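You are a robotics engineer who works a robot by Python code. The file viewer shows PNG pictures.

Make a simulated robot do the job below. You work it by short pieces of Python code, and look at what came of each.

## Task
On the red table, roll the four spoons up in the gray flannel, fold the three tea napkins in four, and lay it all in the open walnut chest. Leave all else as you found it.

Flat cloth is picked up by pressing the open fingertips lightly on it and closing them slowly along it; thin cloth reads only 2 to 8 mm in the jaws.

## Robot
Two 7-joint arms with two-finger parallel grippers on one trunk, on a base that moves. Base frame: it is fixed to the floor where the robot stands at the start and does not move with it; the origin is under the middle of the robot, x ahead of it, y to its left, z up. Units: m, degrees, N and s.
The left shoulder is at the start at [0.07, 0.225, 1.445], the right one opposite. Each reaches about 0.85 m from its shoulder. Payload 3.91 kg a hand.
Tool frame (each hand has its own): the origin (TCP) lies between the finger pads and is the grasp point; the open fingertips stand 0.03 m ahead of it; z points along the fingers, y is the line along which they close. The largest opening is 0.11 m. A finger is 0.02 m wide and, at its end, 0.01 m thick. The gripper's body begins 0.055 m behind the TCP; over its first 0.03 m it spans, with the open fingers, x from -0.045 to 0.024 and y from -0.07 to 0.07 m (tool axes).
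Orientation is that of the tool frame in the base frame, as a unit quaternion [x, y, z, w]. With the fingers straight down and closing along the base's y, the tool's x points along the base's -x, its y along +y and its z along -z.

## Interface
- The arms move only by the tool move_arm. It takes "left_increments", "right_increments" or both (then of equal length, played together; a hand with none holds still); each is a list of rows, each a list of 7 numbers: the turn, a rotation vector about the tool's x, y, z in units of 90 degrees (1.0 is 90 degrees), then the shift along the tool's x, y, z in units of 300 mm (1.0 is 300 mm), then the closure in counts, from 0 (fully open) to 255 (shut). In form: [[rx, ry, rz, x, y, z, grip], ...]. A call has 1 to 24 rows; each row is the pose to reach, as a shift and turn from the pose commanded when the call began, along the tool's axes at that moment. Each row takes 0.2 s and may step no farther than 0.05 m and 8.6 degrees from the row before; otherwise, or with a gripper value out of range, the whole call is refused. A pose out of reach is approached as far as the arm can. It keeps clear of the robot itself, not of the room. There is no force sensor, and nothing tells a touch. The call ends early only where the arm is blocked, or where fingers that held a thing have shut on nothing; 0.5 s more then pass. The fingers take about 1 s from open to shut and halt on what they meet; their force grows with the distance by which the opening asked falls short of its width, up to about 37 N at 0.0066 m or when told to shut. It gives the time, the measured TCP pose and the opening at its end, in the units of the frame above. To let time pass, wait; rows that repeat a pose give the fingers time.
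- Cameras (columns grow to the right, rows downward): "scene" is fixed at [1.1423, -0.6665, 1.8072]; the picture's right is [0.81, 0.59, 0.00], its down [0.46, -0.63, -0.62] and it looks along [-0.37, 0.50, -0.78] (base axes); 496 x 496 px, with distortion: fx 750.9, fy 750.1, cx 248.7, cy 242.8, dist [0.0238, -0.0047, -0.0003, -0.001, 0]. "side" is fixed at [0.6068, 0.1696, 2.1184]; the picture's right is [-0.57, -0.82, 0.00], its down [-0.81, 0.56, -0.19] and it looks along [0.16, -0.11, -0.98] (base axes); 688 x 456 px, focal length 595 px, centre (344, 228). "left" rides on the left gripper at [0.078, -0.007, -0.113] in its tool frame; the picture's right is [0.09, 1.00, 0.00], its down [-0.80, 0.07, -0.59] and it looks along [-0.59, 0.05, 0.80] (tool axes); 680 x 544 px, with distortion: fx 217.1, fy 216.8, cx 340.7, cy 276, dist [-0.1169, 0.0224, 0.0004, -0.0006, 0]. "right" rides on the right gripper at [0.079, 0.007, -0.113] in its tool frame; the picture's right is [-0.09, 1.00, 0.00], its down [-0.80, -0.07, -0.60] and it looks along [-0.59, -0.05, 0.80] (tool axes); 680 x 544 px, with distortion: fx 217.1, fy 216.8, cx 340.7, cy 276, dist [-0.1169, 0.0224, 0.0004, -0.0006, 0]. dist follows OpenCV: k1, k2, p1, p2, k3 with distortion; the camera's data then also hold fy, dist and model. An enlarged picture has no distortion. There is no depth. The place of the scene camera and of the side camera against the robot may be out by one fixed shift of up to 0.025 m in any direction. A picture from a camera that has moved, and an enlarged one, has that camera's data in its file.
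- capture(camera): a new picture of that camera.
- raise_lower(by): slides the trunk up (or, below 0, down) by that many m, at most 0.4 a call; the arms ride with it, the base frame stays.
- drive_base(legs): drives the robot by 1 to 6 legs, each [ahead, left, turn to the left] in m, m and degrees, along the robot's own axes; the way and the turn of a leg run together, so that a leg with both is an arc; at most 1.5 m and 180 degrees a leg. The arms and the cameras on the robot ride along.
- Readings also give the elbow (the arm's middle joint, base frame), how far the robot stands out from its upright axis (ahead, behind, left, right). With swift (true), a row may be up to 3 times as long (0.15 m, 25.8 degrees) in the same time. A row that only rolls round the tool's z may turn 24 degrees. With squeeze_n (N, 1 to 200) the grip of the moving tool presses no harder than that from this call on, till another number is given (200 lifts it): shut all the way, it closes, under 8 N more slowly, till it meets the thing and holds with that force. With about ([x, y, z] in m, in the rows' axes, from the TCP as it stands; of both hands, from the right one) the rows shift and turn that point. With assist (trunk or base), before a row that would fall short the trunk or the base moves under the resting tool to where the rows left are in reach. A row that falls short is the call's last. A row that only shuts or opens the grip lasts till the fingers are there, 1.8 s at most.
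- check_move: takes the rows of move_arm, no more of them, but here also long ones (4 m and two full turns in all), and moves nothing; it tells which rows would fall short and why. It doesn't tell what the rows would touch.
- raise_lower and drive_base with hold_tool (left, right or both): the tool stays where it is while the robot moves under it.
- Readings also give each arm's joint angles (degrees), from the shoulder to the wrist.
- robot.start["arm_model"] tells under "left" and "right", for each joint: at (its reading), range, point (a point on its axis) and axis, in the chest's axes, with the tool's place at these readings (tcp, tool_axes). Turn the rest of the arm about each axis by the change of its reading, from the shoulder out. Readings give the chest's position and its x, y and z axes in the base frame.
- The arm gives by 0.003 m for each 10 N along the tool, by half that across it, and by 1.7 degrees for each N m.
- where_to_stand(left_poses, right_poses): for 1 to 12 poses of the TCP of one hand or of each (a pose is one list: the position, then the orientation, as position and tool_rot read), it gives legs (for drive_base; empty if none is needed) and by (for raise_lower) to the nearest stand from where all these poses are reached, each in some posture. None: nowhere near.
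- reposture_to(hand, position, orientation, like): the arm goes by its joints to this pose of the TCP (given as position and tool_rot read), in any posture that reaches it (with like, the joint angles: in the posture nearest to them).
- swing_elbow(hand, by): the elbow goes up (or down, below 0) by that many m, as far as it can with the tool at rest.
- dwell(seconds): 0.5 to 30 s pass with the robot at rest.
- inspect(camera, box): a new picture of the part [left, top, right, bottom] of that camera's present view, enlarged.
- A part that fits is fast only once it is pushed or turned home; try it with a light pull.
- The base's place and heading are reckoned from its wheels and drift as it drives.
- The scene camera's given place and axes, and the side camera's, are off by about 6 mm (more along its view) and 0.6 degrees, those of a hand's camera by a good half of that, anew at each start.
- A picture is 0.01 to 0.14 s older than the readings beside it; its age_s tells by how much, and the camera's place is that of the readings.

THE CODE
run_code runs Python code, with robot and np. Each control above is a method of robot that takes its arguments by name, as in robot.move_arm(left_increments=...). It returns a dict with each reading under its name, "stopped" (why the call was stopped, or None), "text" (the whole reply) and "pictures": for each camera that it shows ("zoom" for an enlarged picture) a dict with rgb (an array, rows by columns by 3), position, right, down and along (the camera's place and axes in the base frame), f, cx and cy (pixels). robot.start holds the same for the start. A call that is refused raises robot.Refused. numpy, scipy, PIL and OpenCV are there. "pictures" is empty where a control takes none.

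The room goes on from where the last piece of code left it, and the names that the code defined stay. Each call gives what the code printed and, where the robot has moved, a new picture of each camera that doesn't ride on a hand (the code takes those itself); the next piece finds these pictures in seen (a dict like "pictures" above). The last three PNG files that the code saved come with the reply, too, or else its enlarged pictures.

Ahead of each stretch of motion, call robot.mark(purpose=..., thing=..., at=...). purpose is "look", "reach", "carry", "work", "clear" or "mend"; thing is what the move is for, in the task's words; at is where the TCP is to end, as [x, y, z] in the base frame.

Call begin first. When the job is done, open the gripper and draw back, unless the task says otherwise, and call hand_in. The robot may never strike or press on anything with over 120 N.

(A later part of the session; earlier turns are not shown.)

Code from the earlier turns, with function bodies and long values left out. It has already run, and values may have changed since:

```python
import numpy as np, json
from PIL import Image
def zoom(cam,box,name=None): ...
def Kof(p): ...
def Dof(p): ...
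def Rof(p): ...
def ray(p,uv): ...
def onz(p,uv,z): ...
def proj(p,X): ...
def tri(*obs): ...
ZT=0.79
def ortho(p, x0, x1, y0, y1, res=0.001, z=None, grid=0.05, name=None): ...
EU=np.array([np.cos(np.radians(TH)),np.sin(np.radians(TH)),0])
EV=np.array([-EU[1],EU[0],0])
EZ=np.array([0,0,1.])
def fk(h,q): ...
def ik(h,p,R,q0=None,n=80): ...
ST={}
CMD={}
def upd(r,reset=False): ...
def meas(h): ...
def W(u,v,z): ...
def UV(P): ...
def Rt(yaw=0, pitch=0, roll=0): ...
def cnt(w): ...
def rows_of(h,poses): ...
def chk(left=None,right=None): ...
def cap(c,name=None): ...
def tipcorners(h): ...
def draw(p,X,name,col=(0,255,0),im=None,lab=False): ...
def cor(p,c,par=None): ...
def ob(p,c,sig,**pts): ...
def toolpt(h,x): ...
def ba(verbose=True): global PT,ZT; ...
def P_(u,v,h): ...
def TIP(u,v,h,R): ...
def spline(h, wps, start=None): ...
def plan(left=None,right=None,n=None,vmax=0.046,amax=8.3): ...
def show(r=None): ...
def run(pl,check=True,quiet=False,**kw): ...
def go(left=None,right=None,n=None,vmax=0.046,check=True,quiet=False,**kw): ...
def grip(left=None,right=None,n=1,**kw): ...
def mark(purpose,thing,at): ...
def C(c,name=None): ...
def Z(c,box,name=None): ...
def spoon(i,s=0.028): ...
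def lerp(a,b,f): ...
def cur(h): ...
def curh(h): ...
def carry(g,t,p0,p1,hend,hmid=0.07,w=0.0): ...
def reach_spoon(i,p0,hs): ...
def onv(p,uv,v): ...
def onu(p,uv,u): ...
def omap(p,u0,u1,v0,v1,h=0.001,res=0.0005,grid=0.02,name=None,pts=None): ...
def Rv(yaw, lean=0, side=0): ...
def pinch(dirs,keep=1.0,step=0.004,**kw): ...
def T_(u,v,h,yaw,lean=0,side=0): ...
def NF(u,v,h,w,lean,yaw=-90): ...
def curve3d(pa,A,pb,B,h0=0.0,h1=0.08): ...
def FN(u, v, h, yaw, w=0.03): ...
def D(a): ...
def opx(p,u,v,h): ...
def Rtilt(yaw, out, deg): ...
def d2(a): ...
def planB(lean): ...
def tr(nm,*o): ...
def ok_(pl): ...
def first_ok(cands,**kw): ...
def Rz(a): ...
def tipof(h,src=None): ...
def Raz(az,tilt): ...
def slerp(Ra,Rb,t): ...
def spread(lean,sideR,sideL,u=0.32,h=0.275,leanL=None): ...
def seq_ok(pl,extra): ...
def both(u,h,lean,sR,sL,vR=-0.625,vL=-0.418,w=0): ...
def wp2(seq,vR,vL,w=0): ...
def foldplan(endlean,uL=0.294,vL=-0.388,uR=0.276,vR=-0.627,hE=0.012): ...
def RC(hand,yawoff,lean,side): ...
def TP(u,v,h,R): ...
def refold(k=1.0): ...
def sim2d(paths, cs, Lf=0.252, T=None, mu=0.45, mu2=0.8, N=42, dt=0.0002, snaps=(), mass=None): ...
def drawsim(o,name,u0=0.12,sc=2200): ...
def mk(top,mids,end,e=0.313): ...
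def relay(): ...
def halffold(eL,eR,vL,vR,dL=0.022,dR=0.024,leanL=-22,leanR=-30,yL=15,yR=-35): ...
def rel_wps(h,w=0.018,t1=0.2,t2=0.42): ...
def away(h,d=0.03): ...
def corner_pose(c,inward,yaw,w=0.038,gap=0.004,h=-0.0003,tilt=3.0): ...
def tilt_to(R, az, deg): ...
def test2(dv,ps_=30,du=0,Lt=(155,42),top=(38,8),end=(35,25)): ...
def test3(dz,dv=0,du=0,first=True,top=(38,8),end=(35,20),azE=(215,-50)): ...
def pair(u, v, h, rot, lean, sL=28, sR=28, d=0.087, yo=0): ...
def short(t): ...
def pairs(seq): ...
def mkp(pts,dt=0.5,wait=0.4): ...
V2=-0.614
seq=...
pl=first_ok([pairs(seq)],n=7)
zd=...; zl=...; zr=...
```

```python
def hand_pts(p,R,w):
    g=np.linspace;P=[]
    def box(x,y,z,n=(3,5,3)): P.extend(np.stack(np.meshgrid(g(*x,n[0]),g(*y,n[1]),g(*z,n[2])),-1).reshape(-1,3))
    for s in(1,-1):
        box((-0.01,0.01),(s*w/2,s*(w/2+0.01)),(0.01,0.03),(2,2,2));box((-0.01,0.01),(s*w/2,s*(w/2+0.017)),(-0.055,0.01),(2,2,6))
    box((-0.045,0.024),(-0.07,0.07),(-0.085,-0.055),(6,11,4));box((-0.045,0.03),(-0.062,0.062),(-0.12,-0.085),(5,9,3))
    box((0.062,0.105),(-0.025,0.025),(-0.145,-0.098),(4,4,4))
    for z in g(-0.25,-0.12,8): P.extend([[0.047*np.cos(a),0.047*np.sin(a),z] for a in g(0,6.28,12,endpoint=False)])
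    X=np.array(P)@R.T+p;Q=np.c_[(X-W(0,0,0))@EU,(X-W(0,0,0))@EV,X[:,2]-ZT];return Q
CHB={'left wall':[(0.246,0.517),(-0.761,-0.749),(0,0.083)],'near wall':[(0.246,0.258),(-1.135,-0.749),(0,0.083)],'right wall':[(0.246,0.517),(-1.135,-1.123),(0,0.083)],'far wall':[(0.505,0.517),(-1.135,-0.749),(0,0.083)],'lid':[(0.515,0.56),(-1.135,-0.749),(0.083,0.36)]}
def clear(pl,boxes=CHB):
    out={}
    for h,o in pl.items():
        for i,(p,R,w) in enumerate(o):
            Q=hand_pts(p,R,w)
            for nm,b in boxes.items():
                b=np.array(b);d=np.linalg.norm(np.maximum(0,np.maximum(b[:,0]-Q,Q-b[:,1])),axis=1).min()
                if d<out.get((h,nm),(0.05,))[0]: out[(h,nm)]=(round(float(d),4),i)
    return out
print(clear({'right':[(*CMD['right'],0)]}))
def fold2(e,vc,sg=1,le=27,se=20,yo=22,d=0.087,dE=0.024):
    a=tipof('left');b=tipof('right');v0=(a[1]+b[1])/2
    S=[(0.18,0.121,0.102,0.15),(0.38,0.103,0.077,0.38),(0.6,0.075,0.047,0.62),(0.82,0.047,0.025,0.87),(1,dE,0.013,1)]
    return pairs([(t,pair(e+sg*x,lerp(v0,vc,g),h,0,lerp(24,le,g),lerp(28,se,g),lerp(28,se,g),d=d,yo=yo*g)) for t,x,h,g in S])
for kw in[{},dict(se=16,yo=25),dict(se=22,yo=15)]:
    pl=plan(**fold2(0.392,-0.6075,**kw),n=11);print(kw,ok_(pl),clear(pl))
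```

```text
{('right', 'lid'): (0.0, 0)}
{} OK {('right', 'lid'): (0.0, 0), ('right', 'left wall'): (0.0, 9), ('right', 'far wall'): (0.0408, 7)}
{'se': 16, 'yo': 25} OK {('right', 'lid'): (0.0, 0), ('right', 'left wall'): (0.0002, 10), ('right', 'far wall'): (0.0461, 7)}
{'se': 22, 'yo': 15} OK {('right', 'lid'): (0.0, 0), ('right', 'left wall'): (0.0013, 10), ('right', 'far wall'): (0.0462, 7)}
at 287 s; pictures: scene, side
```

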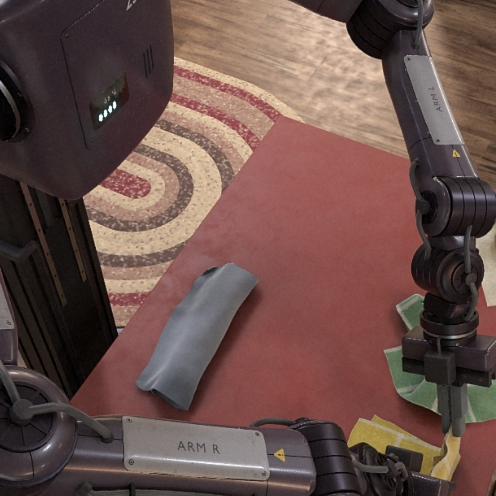

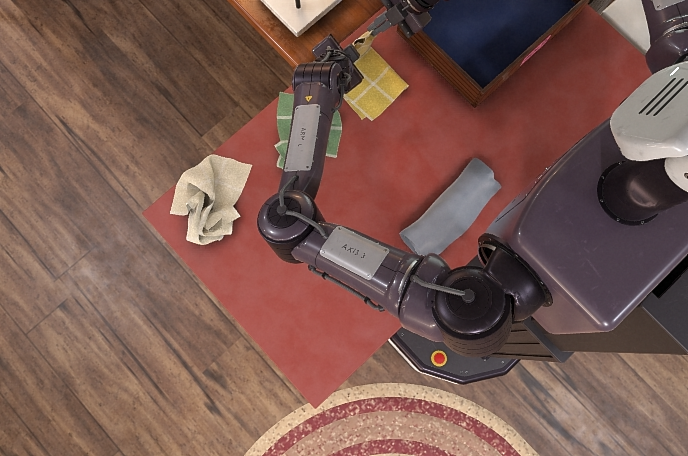

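```python
pR=C('right','r.png');zd=Z('side',[385,0,465,55],'zd.png')
def onv(p,uv,v):
    o,d=ray(p,uv);a=UV(o);dd=np.array([d@EU,d@EV,d[2]]);X=a+dd*(v-a[1])/dd[1];X[2]-=ZT;return X
```

```text
at 287 s; pictures: r.png, zd.png
```

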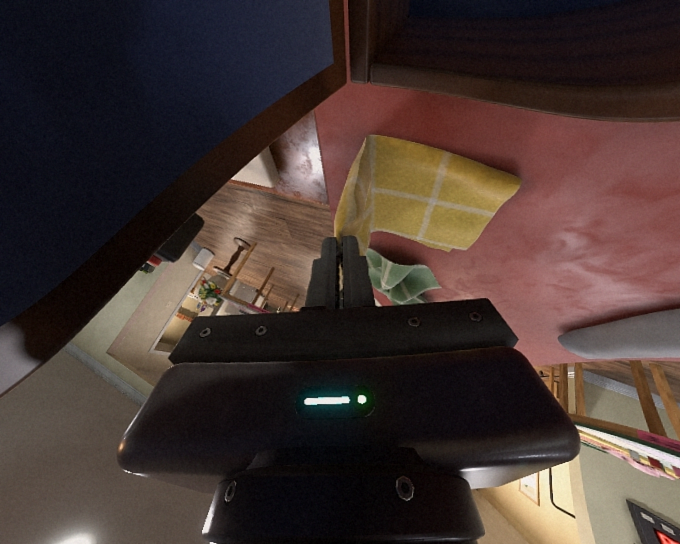

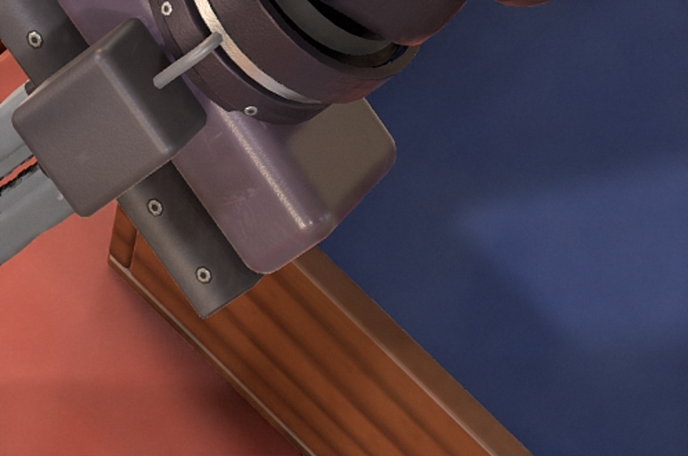

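```python
for uv in[(352,82),(346,82),(300,117),(250,158),(200,207),(140,272),(70,340),(5,392)]: print(uv,onv(pR,uv,-0.749))
for uv in[(370,82),(500,100),(600,116),(670,121)]: print('wall',uv,onv(pR,uv,-0.749), UV(onz(pR,uv,ZT+0.083)))
print(UV(pR['position']))
```

```text
(352, 82) [ 0.5165 -0.749   0.0778]
(346, 82) [ 0.5194 -0.749   0.0784]
(300, 117) [ 0.5259 -0.749   0.1145]
(250, 158) [ 0.5314 -0.749   0.1438]
(200, 207) [ 0.5346 -0.749   0.1692]
(140, 272) [ 0.5379 -0.749   0.1951]
(70, 340) [ 0.5436 -0.749   0.2185]
(5, 392) [ 0.5466 -0.749   0.232 ]
wall (370, 82) [ 0.508  -0.749   0.0759] [ 0.5058 -0.7518  0.8829]
wall (500, 100) [ 0.449  -0.749   0.0743] [ 0.4506 -0.7523  0.8829]
wall (600, 116) [ 0.4115 -0.749   0.0756] [ 0.4152 -0.7519  0.8829]
wall (670, 121) [ 0.3939 -0.749   0.0785] [ 0.3968 -0.7508  0.8829]
[ 0.4715 -0.7953  0.9956]
at 287 s; pictures: none, as the robot has not moved
```

```python
CHB.pop('lid')
for i,h0 in enumerate(np.arange(0.08,0.36,0.04)): CHB['lid%d'%i]=[(0.518+0.175*(h0-0.08),0.60),(-1.135,-0.749),(h0,h0+0.04)]
def fold2(e,vc,le=25,sL=30,sR=10,yL=22,yR=15,d=0.087,dE=0.024):
    a=tipof('left');b=tipof('right');v0=(a[1]+b[1])/2
    S=[(0.18,0.121,0.102,0.15),(0.38,0.103,0.077,0.38),(0.6,0.075,0.047,0.62),(0.82,0.047,0.025,0.87),(1,dE,0.013,1)]
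    l=[];r=[]
    for t,x,h,g in S:
        g2=min(1,g*1.4);v=lerp(v0,vc,g)
        l.append((t,*TP(e+x,v+d/2,h,RC('left',-yL*g,lerp(24,le,g),-lerp(28,sL,g2))),0))
        r.append((t,*TP(e+x,v-d/2,h,RC('right',yR*g,lerp(24,le,g),lerp(28,sR,g2))),0))
    return dict(left=l,right=r)
def gap(pl):
    from scipy.spatial import cKDTree
    return np.round([cKDTree(hand_pts(*a)).query(hand_pts(*b))[0].min() for a,b in zip(pl['left'],pl['right'])],3)
for kw in[{},dict(sR=5,yR=20),dict(sR=12,yR=8),dict(sR=5,yR=12,le=28,sL=34)]:
    pl=plan(**fold2(0.392,-0.6075,**kw),n=11);print(kw,ok_(pl),clear(pl),gap(pl).min(),min(hand_pts(*x)[:,2].min() for x in pl['left']))
```

```text
{} OK {('right', 'lid1'): (0.0233, 2), ('right', 'lid2'): (0.0205, 1), ('right', 'lid3'): (0.0125, 0), ('right', 'lid4'): (0.0202, 0), ('right', 'lid5'): (0.0452, 0), ('right', 'left wall'): (0.0218, 10)} 0.047 0.004242278447409764
{'sR': 5, 'yR': 20} OK {('right', 'lid1'): (0.0252, 2), ('right', 'lid2'): (0.0197, 1), ('right', 'lid3'): (0.0128, 0), ('right', 'lid4'): (0.0202, 0), ('right', 'lid5'): (0.0446, 0), ('right', 'left wall'): (0.0256, 10)} 0.04 0.004242278447409764
{'sR': 12, 'yR': 8} OK {('right', 'lid1'): (0.0242, 1), ('right', 'lid2'): (0.021, 1), ('right', 'lid3'): (0.0128, 0), ('right', 'lid4'): (0.0206, 0), ('right', 'lid5'): (0.0458, 0), ('right', 'left wall'): (0.0185, 10)} 0.052 0.004242278447409764
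{'sR': 5, 'yR': 12, 'le': 28, 'sL': 34} OK {('right', 'lid1'): (0.0273, 1), ('right', 'lid2'): (0.0224, 0), ('right', 'lid3'): (0.0137, 0), ('right', 'lid4'): (0.021, 0), ('right', 'lid5'): (0.0454, 0), ('right', 'left wall'): (0.0245, 10)} 0.05 0.0033679040915083336
at 287 s; pictures: scene, side
```

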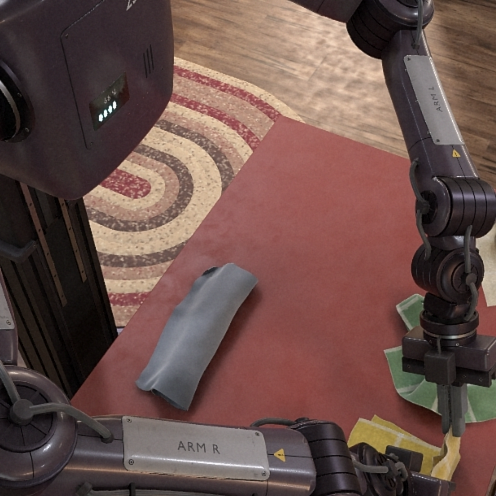

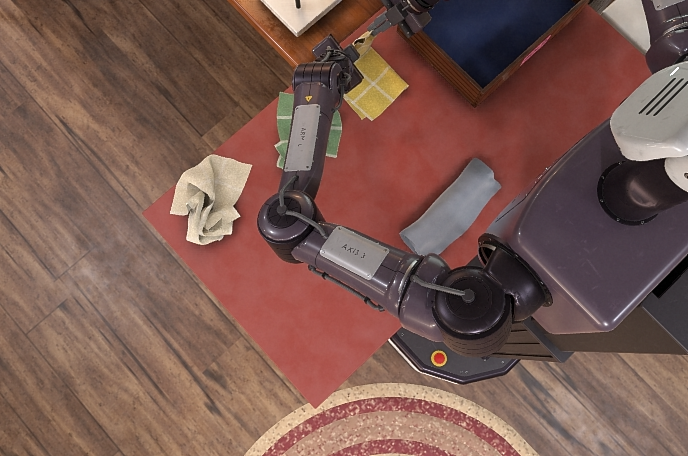

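```python
pl=plan(**fold2(0.392,-0.6075,sL=27,yR=18),n=11);GB={'green':[(0.37,0.59),(-0.52,-0.33),(0,0.035)]};c=clear(pl,GB);print(c,clear(pl),gap(pl).min())
if all(v[0]>0.008 for v in c.values()):
    mark('work','yellow tea napkin',pl['right'][-1][0]);run(pl)
    pL=C('left','l.png');pR=C('right','r.png');zd=Z('side',[330,25,430,130],'zd.png')
```

```text
{('left', 'green'): (0.0062, 10)} {('right', 'lid1'): (0.0219, 2), ('right', 'lid2'): (0.0193, 1), ('right', 'lid3'): (0.0123, 0), ('right', 'lid4'): (0.02, 0), ('right', 'lid5'): (0.045, 0), ('right', 'left wall'): (0.0195, 10)} 0.042
at 287 s; pictures: none, as the robot has not moved
```

```python
mark('work','yellow tea napkin',pl['right'][-1][0]);run(pl)
pL=C('left','l.png');pR=C('right','r.png');zd=Z('side',[330,25,430,130],'zd.png')
```

```text
rows 11 t 289.7
  left uv [ 0.4103 -0.5469] tip h 0.0134 err [-0.4  0.2  0.3] w 0.0022 q [59.7, 22.7, -101.3, 71.2, -26.6, -0.9, 12.3]
  right uv [ 0.4057 -0.6596] tip h 0.0124 err [-0.1  0.2 -0.5] w 0.0025 q [76.1, 37.2, -125.2, 88.5, -19.0, -13.5, 24.8]
at 290 s; pictures: scene, side, l.png, r.png, zd.png
```

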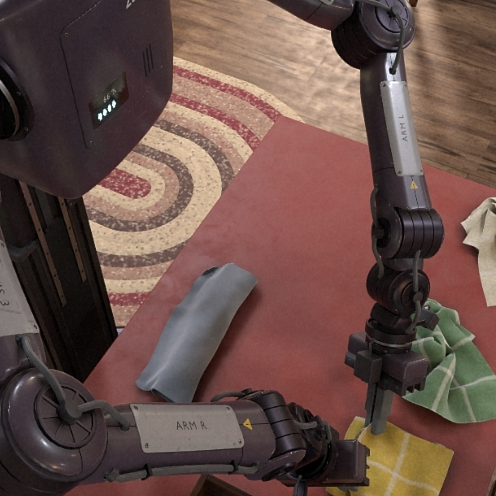

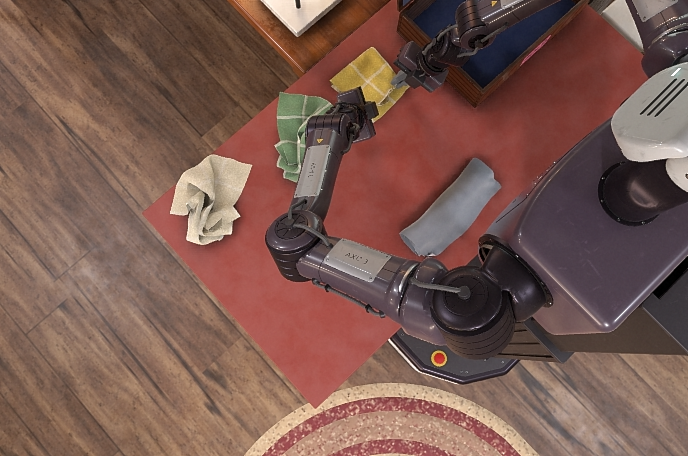

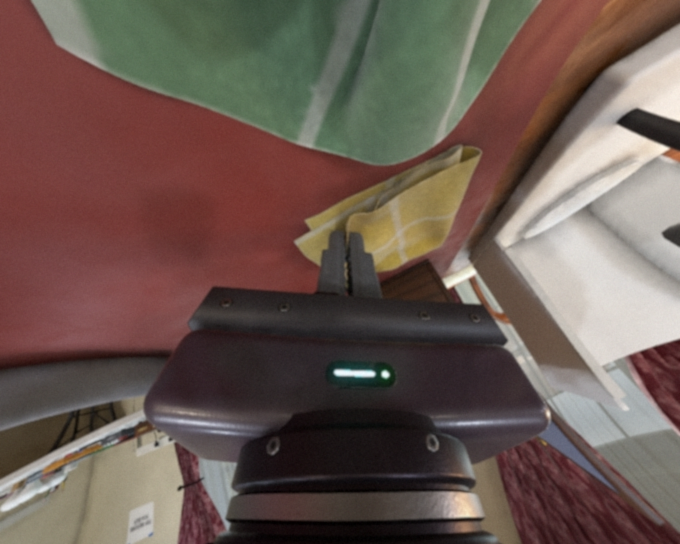

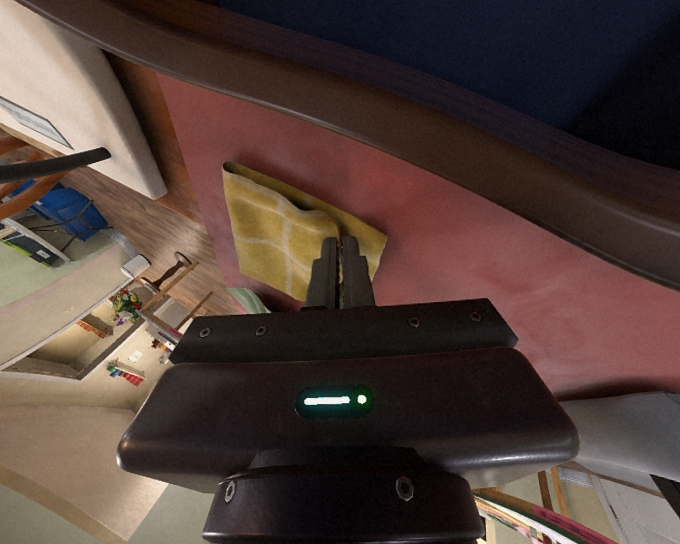

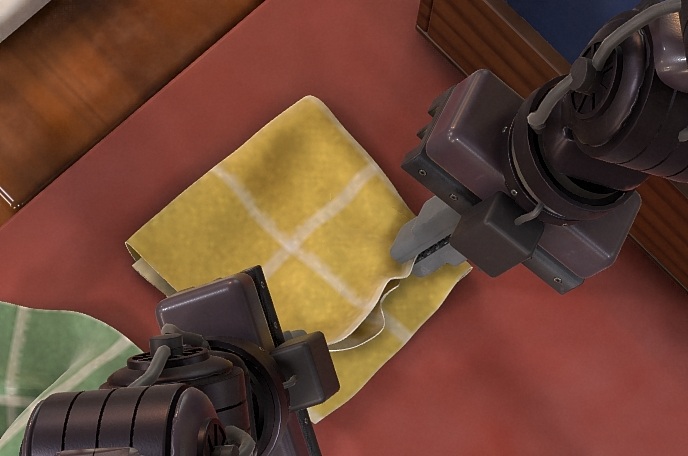

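```python
mark('clear','yellow tea napkin',CMD['right'][0])
run({h:[(CMD[h][0]+EZ*0.001,CMD[h][1],0.016)] for h in('left','right')},quiet=True)
l=[(0.35,*away('left',0.032),0.02),(1,*T_(0.345,-0.50,0.075,-98,12,-8),0.036)]
r=[(0.35,*away('right',0.032),0.02),(1,*T_(0.345,-0.67,0.085,118,15,5),0.036)]
pl=first_ok([dict(left=l,right=r)],n=7);print(clear(pl))
run(pl)
zd=Z('side',[320,25,430,135],'zd.png');pR=C('right','r.png');pL=C('left','l.png')
for u in(0.498,0.488): print(u,chk(left=[(*T_(0.42,-0.4,0.06,-130),0.04),(*T_(u,-0.335,0.0,-180),0.04)])[:150])
```

```text
0 8 OK
{('right', 'left wall'): (0.0155, 1)}
rows 8 t 292.7
  left uv [ 0.3397 -0.4953] tip h 0.0755 err [0.8 0.6 0.5] w 0.0343 q [67.3, 26.6, -97.8, 96.5, -59.8, -29.9, 53.4]
  right uv [ 0.3377 -0.6723] tip h 0.0845 err [ 0.4  0.3 -0.5] w 0.034 q [88.3, 40.5, -124.5, 109.1, -44.4, -23.4, 32.9]
0.498 every row is in reach
0.488 every row is in reach
at 293 s; pictures: scene, side, zd.png, r.png, l.png
```

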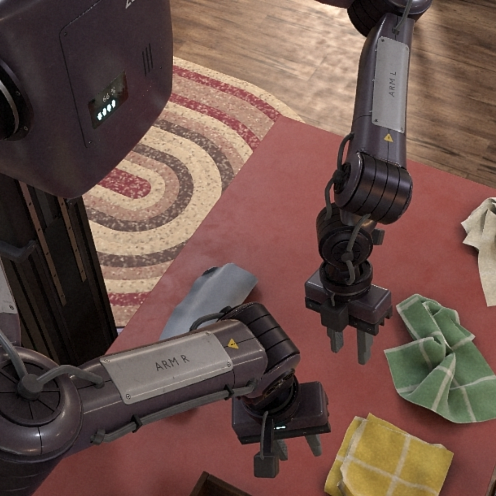

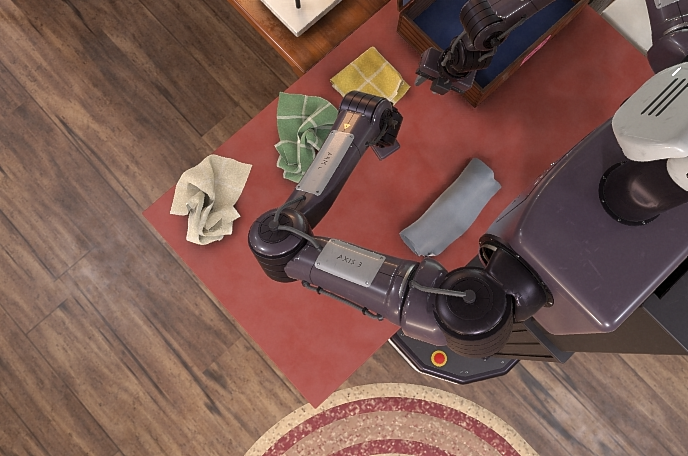

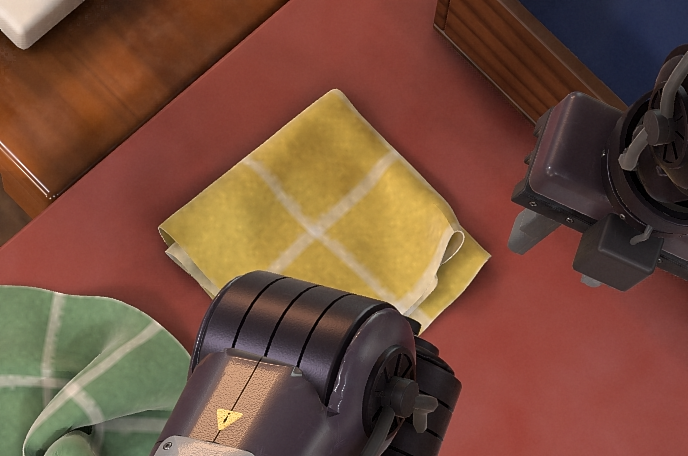

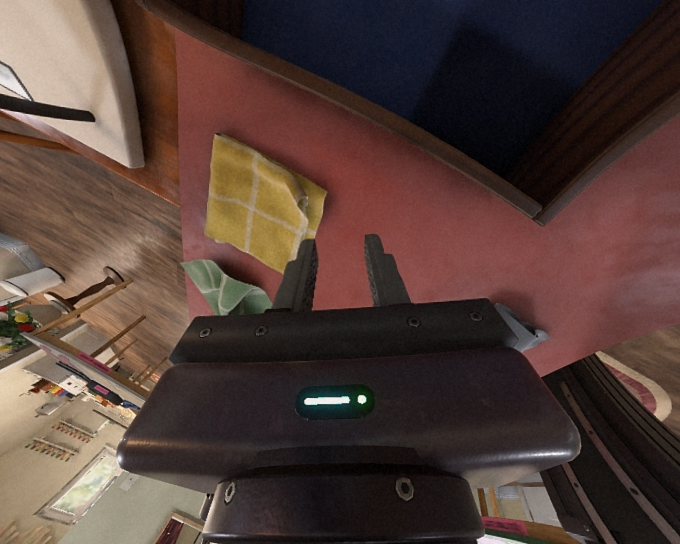

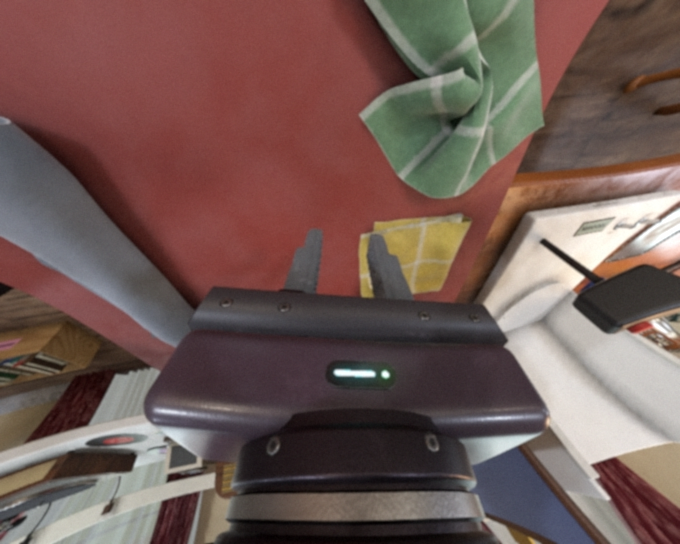

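```python
zs=Z('scene',[315,400,465,496],'zs.png');zr=Z('right',[195,120,345,280],'zr.png');zd=Z('side',[375,65,420,105],'zd.png')
```

```text
at 293 s; pictures: zs.png, zr.png, zd.png
```

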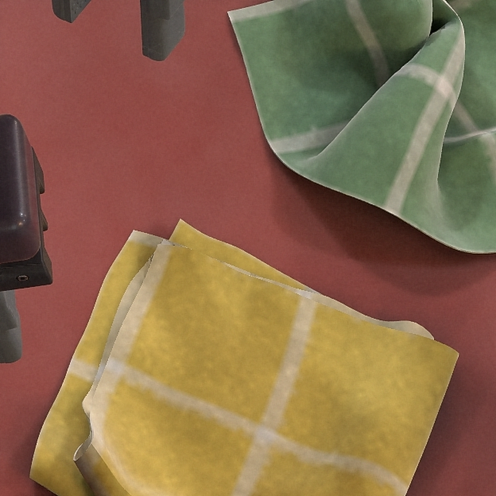

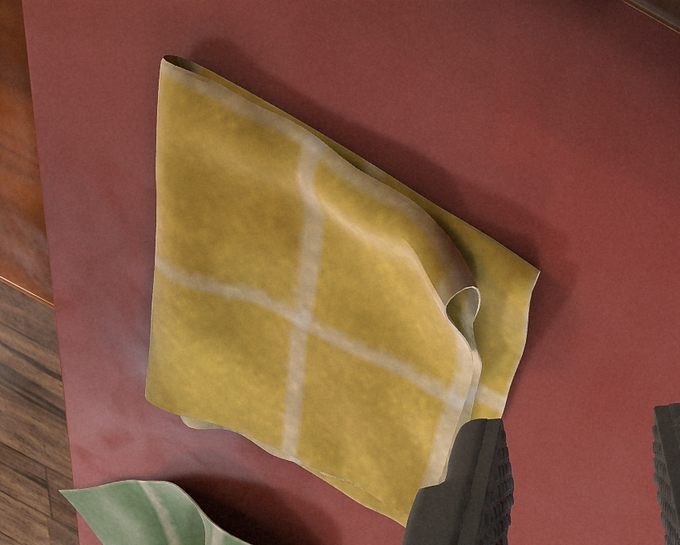

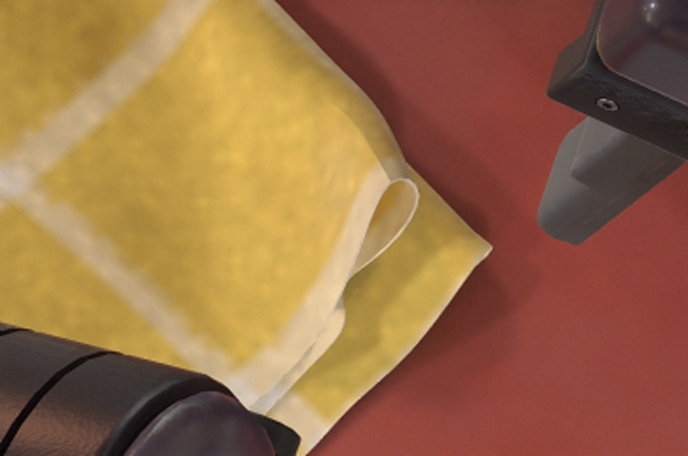

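```python
mark('reach','green tea napkin',W(0.345,-0.42,ZT+0.10))
r=robot.drive_base(legs=[[0,0.08,0]]);upd(r,True);print(r['stopped'],ST['robot x, y, heading']);show()
pL=C('left','l.png');pR=C('right','r.png');ps=C('scene');pd=C('side')
G1=UV(PT['G1']);print(G1)
a=omap(pL,0.34,0.62,-0.56,-0.30,h=0.001,res=0.0005,pts=[G1[:2]]);b=omap(ps,0.34,0.62,-0.56,-0.30,h=0.001,res=0.0005,pts=[G1[:2]])
Image.fromarray(np.hstack([a,b])).save('m.png')
```

```text
None [0.4806, -0.1524, 8.5]
  left uv [ 0.339  -0.4123] tip h 0.0751 err [0. 0. 0.] w 0.0343 q [67.3, 26.4, -97.8, 96.4, -60.2, -29.9, 53.5]
  right uv [ 0.3372 -0.59  ] tip h 0.0843 err [0. 0. 0.] w 0.034 q [88.3, 40.6, -124.5, 109.1, -44.3, -23.4, 32.8]
[ 0.379  -0.4242  0.8013]
at 294 s; pictures: scene, side, l.png, r.png, m.png
```

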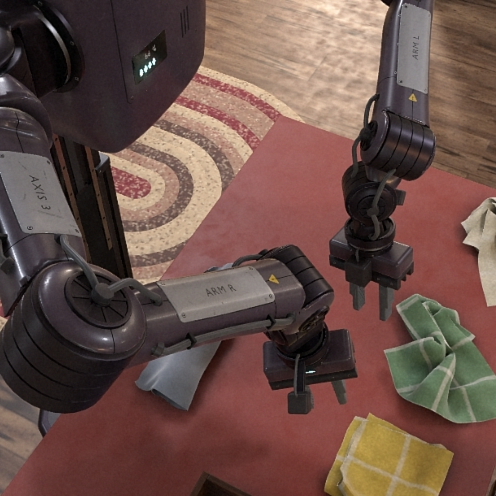

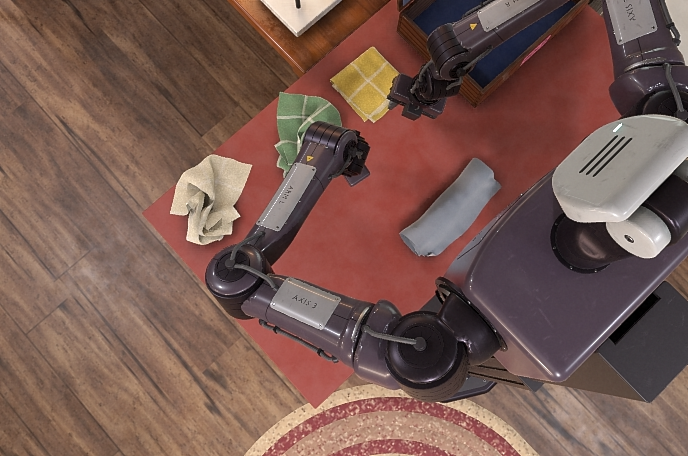

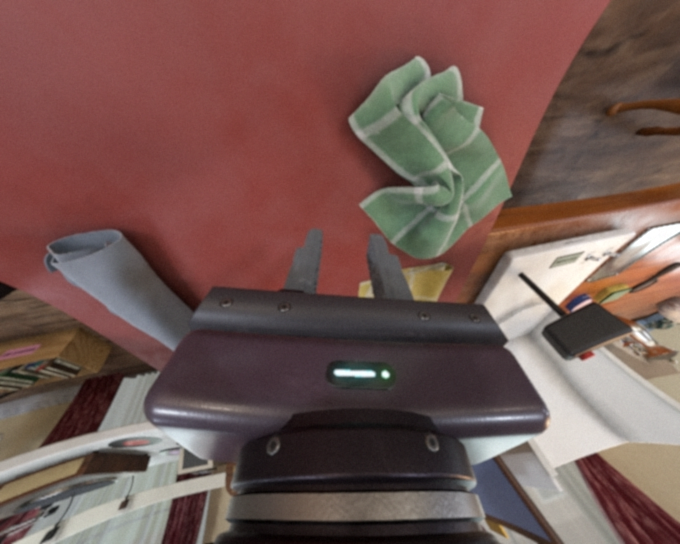

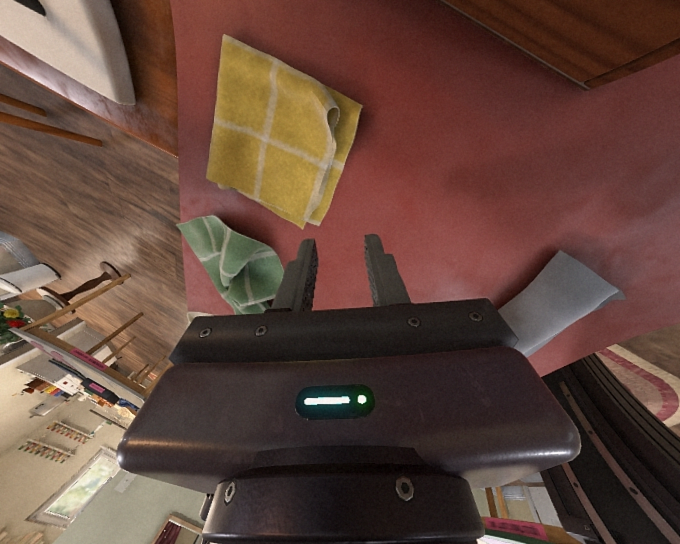

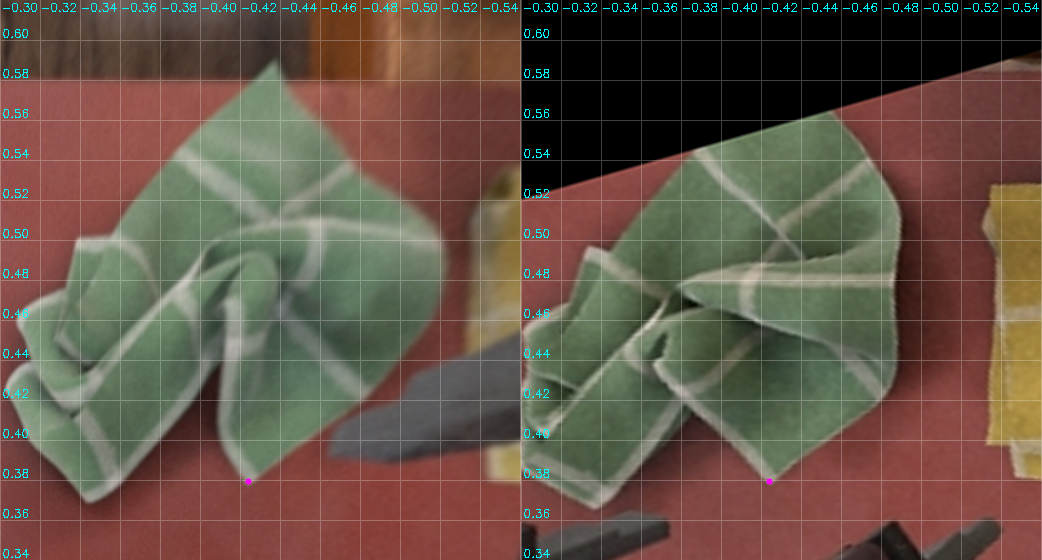

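```python
zl=Z('left',[335,45,525,265],'zl.png');zs=Z('scene',[380,280,496,396],'zs.png');zd=Z('side',[265,85,355,190],'zd.png')
```

```text
at 294 s; pictures: zl.png, zs.png, zd.png
```

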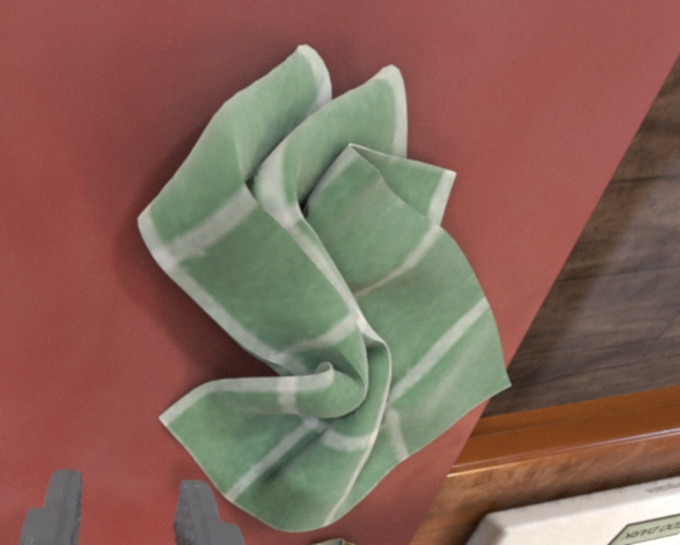

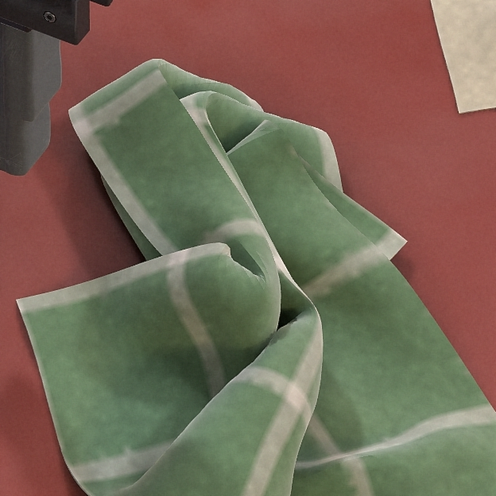

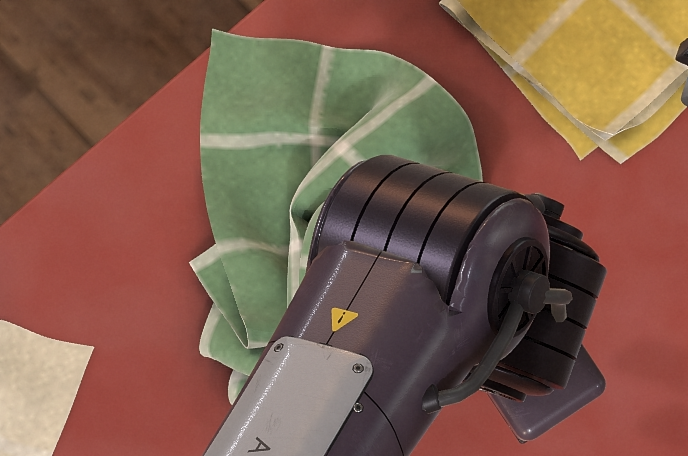

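```python
cp=corner_pose((0.379,-0.4245),-2,-92,w=0.040,gap=0.005,h=-0.0006,tilt=2.0)
pl=first_ok([dict(left=[(0.55,*cp(0.03)),(0.85,*cp(0.007)),(1,*cp())])],n=7)
mark('reach','green tea napkin',pl['left'][-1][0]);run(pl)
mark('work','green tea napkin',CMD['left'][0]);pinch({'left':D(-2)},keep=0.85)
zl=Z('left',[280,160,420,292],'zl.png')
```

```text
0 7 OK
rows 7 t 296.0
  left uv [ 0.3928 -0.4275] tip h 0.0010 err [ 0.2 -2.5  1.6] w 0.0403 q [63.8, 6.0, -98.6, 56.9, -64.5, -17.5, 47.2]
  right uv [ 0.337  -0.5926] tip h 0.0842 err [ 0.2 -2.6 -0.1] w 0.034 q [88.3, 40.6, -124.5, 109.1, -44.3, -23.4, 32.8]
rows 10 t 298.3
  left uv [ 0.4084 -0.4285] tip h 0.0009 err [ 0.6 -2.9  1.5] w 0.0018 q [64.2, 3.4, -98.5, 50.9, -64.3, -15.1, 44.2]
  right uv [ 0.3369 -0.5926] tip h 0.0841 err [ 0.1 -2.6 -0.2] w 0.034 q [88.3, 40.6, -124.5, 109.0, -44.3, -23.3, 32.7]
at 298 s; pictures: scene, side, zl.png
```

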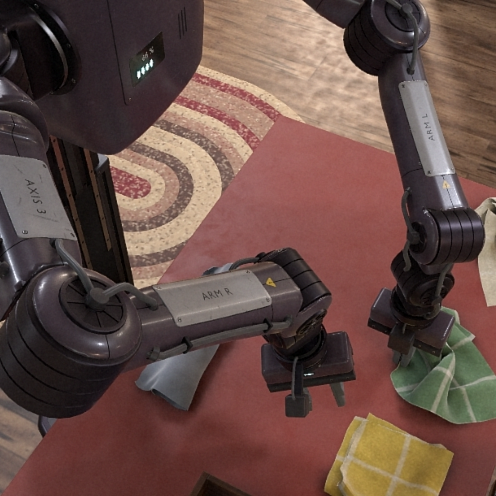

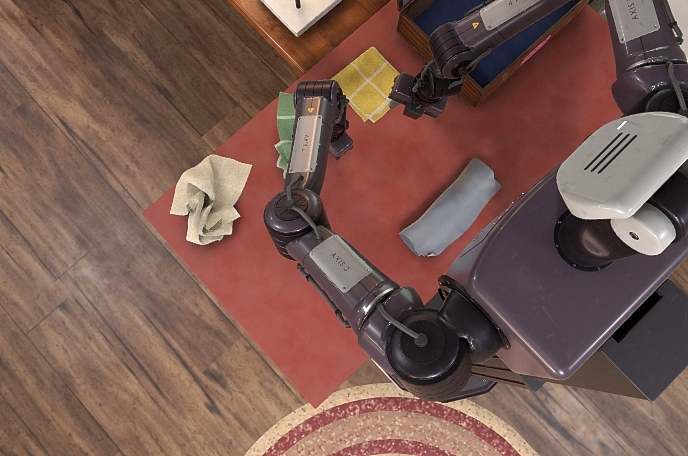

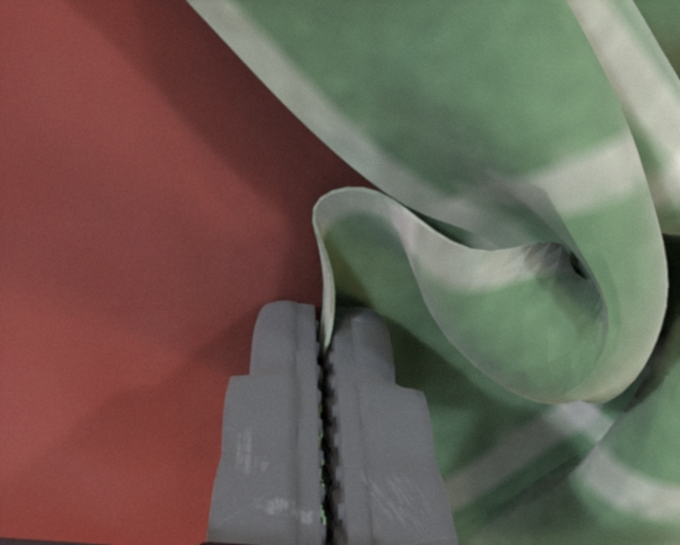

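```python
for h in('left','right'): CMD[h]=(CMD[h][0]-0.0026*EV,CMD[h][1])
l=[(0.25,*T_(0.385,-0.42,0.035,-92,6,0),0),(0.62,*T_(0.29,-0.385,0.055,-95,12,-5),0),(1,*T_(0.20,-0.35,0.065,-98,18,-10),0)]
r=[(1,*T_(0.385,-0.565,0.075,170,5,0),0.04)]
pl=first_ok([dict(left=l,right=r)],n=12);print(clear(pl))
mark('work','green tea napkin',pl['left'][-1][0]);run(pl)
pR=C('right','r.png');pL=C('left');zs=Z('scene',[270,220,496,446],'zs.png');pd=C('side')
```

```text
0 12 OK
{}
rows 12 t 301.8
  left uv [ 0.1905 -0.3448] tip h 0.0649 err [-0.4 -0.1 -0. ] w 0.0018 q [61.6, 48.0, -113.2, 126.4, -37.3, -52.3, 44.2]
  right uv [ 0.382  -0.5633] tip h 0.0754 err [-0.6  1.6  0.4] w 0.04 q [89.1, 24.3, -123.5, 90.0, -53.7, -5.8, -14.5]
at 302 s; pictures: scene, side, r.png, zs.png
```

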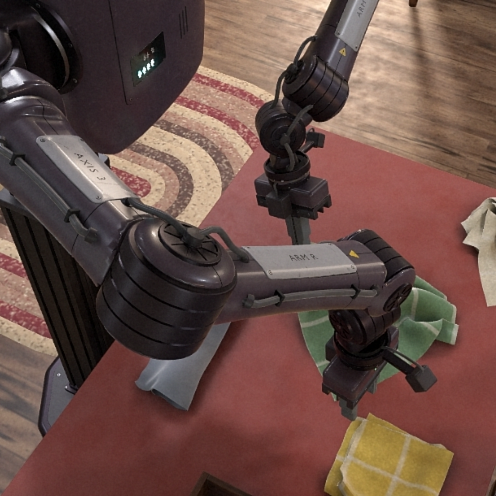

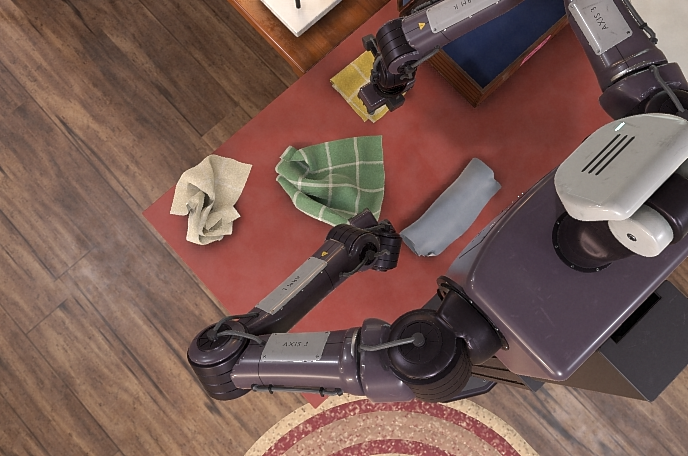

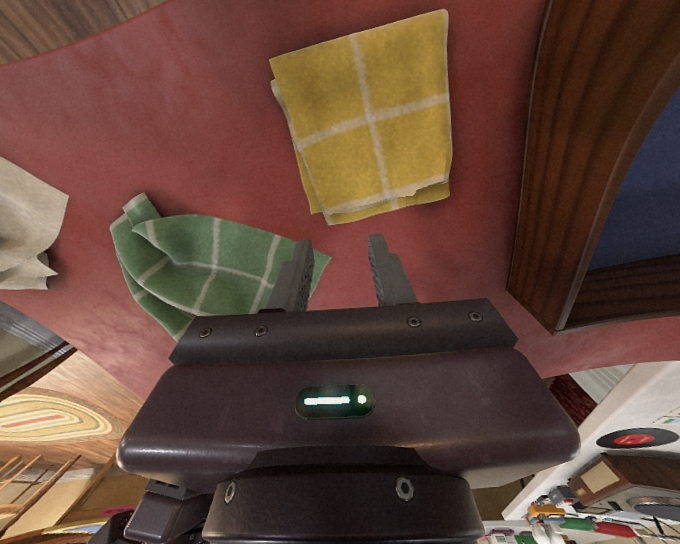

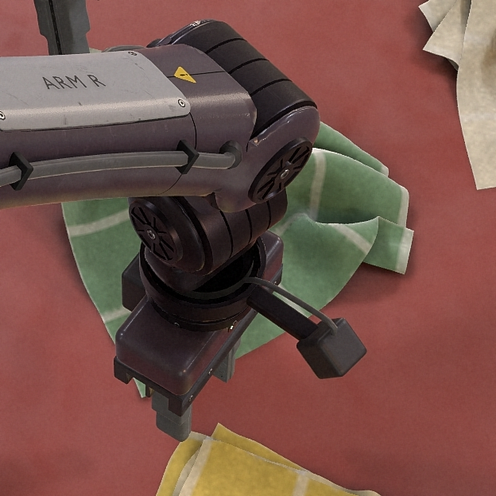

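```python
zd=Z('side',[350,115,410,175],'zd.png')
c=tr('G2',(pR,(332,258)),(pd,(382.5,135.5)),(zs,(142,398)))
for uv in[(384,165),(356,137.5)]:
    q=UV(onz(pd,uv,ZT+0.002))[:2]-UV(onz(pd,(382.5,135.5),ZT+0.002))[:2];print(np.degrees(np.arctan2(q[1],q[0])))
print(UV(onz(pR,(332,258),ZT+0.001)))
a=omap(pR,0.30,0.42,-0.58,-0.46,h=0.001,res=0.00025,pts=[c[:2]],name='m.png')
```

```text
G2 [ 0.3455 -0.5403  0.0029] [0.0009, 0.0002, 0.001]
139.24953852504498
51.81881458733916
[ 0.3438 -0.5394  0.8009]
at 302 s; pictures: zd.png, m.png
```

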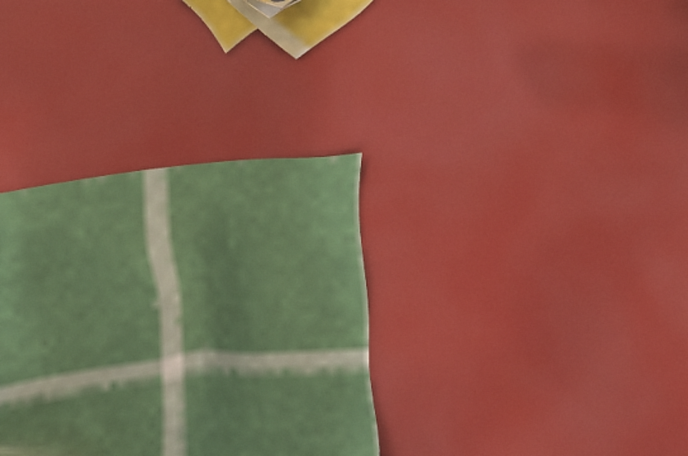

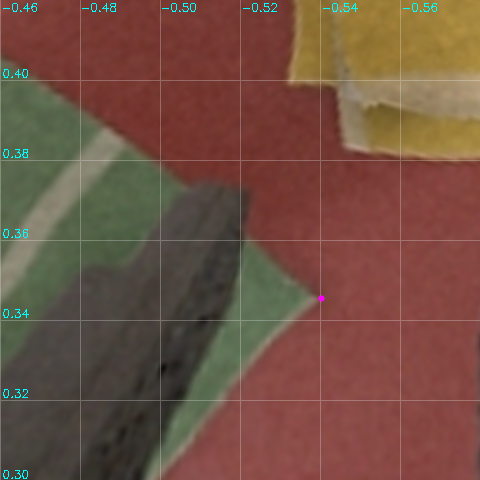

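```python
cp=corner_pose((0.3455,-0.5405),93,183,w=0.040,gap=0.005,h=-0.0005,tilt=2.0)
pl=first_ok([dict(right=[(0.55,*cp(0.03)),(0.85,*cp(0.007)),(1,*cp())])],n=7)
mark('reach','green tea napkin',pl['right'][-1][0]);run(pl)
mark('work','green tea napkin',CMD['right'][0]);pinch({'right':D(93)},keep=0.85)
zr=Z('right',[270,170,410,302],'zr.png');print(tipof('left'),tipof('right'),np.linalg.norm(tipof('left')-tipof('right')))
```

```text
0 7 OK
rows 7 t 303.5
  left uv [ 0.1906 -0.3442] tip h 0.0647 err [-0.4  0.5 -0.3] w 0.0018 q [61.5, 47.9, -113.5, 126.3, -36.8, -52.8, 43.8]
  right uv [ 0.3442 -0.5244] tip h 0.0007 err [-0.9  2.1  1.2] w 0.04 q [78.2, 16.8, -124.0, 80.5, -49.5, -4.7, -27.9]
rows 10 t 305.8
  left uv [ 0.1909 -0.3442] tip h 0.0645 err [-0.1  0.6 -0.5] w 0.0018 q [61.5, 47.9, -113.5, 126.3, -36.8, -52.8, 43.8]
  right uv [ 0.3436 -0.5097] tip h 0.0008 err [-0.6  1.6  1.3] w 0.0018 q [77.7, 14.4, -123.3, 79.0, -50.7, -4.7, -26.8]
[ 0.2   -0.35   0.065] [ 0.3439 -0.5102 -0.0005] 0.22511974421394476
at 306 s; pictures: scene, side, zr.png
```

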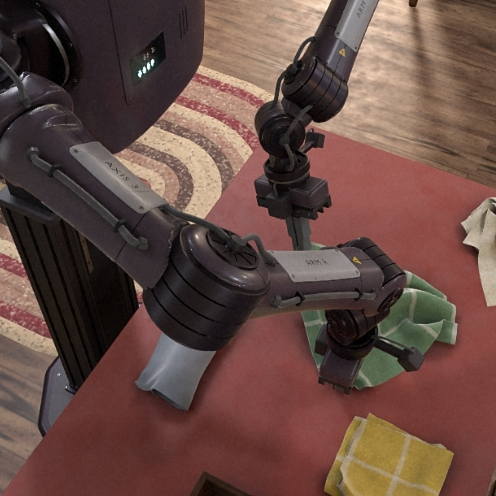

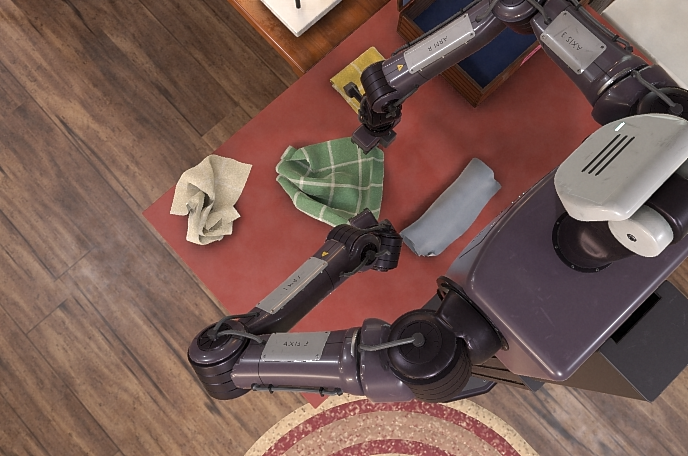

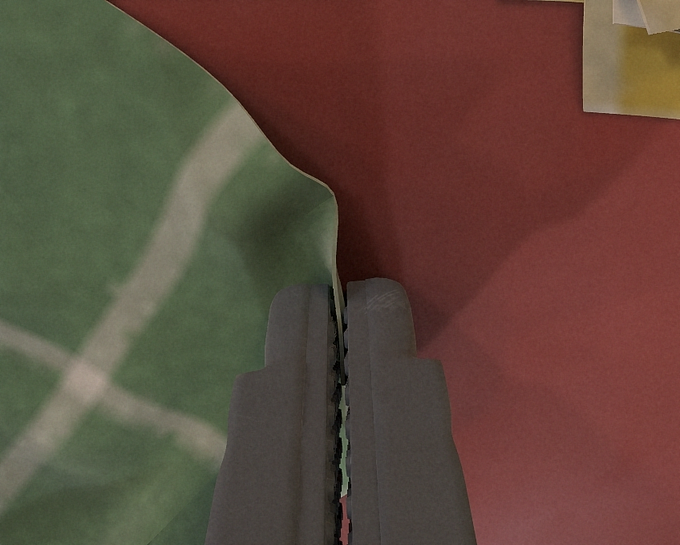

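```python
VC=-0.44
e=pair(0.355,VC,0.272,0,30,25,25,d=0.220)
RL0=CMD['left'][1].copy();RR0=CMD['right'][1].copy()
def mid(R0,R1,t,u,v,h): return (*TP(u,v,h,slerp(R0,R1,t)),0)
l=[(0.3,*mid(RL0,e[0][1],0.3,0.235,-0.342,0.105)),(0.65,*mid(RL0,e[0][1],0.65,0.30,-0.333,0.195)),(1,*e[0])]
r=[(0.3,*mid(RR0,e[1][1],0.28,0.345,-0.523,0.08)),(0.65,*mid(RR0,e[1][1],0.66,0.35,-0.542,0.185)),(1,*e[1])]
pl=first_ok([dict(left=l,right=r)],n=14)
print(np.round([np.linalg.norm(tipof('left',a[:2])-tipof('right',b[:2])) for a,b in zip(pl['left'],pl['right'])],3),clear(pl))
mark('work','green tea napkin',pl['right'][-1][0]);run(pl)
pL=C('left','l.png');pR=C('right','r.png');zs=Z('scene',[250,200,496,446],'zs.png');ps=C('scene');pd=C('side')
```

```text
0 14 OK
[0.222 0.219 0.216 0.214 0.213 0.212 0.213 0.214 0.215 0.215 0.216 0.218
 0.219 0.22 ] {}
rows 14 t 309.2
  left uv [ 0.3405 -0.3165] tip h 0.2725 err [-1.   0.6  0.4] w 0.0018 q [84.8, 68.6, -94.4, 132.4, -46.5, -19.1, 47.7]
  right uv [ 0.3402 -0.5615] tip h 0.2721 err [-1.3  1.   0.1] w 0.0018 q [86.8, 67.0, -96.4, 132.0, -46.3, -19.1, 48.8]
at 311 s; pictures: scene, side, l.png, r.png, zs.png
```

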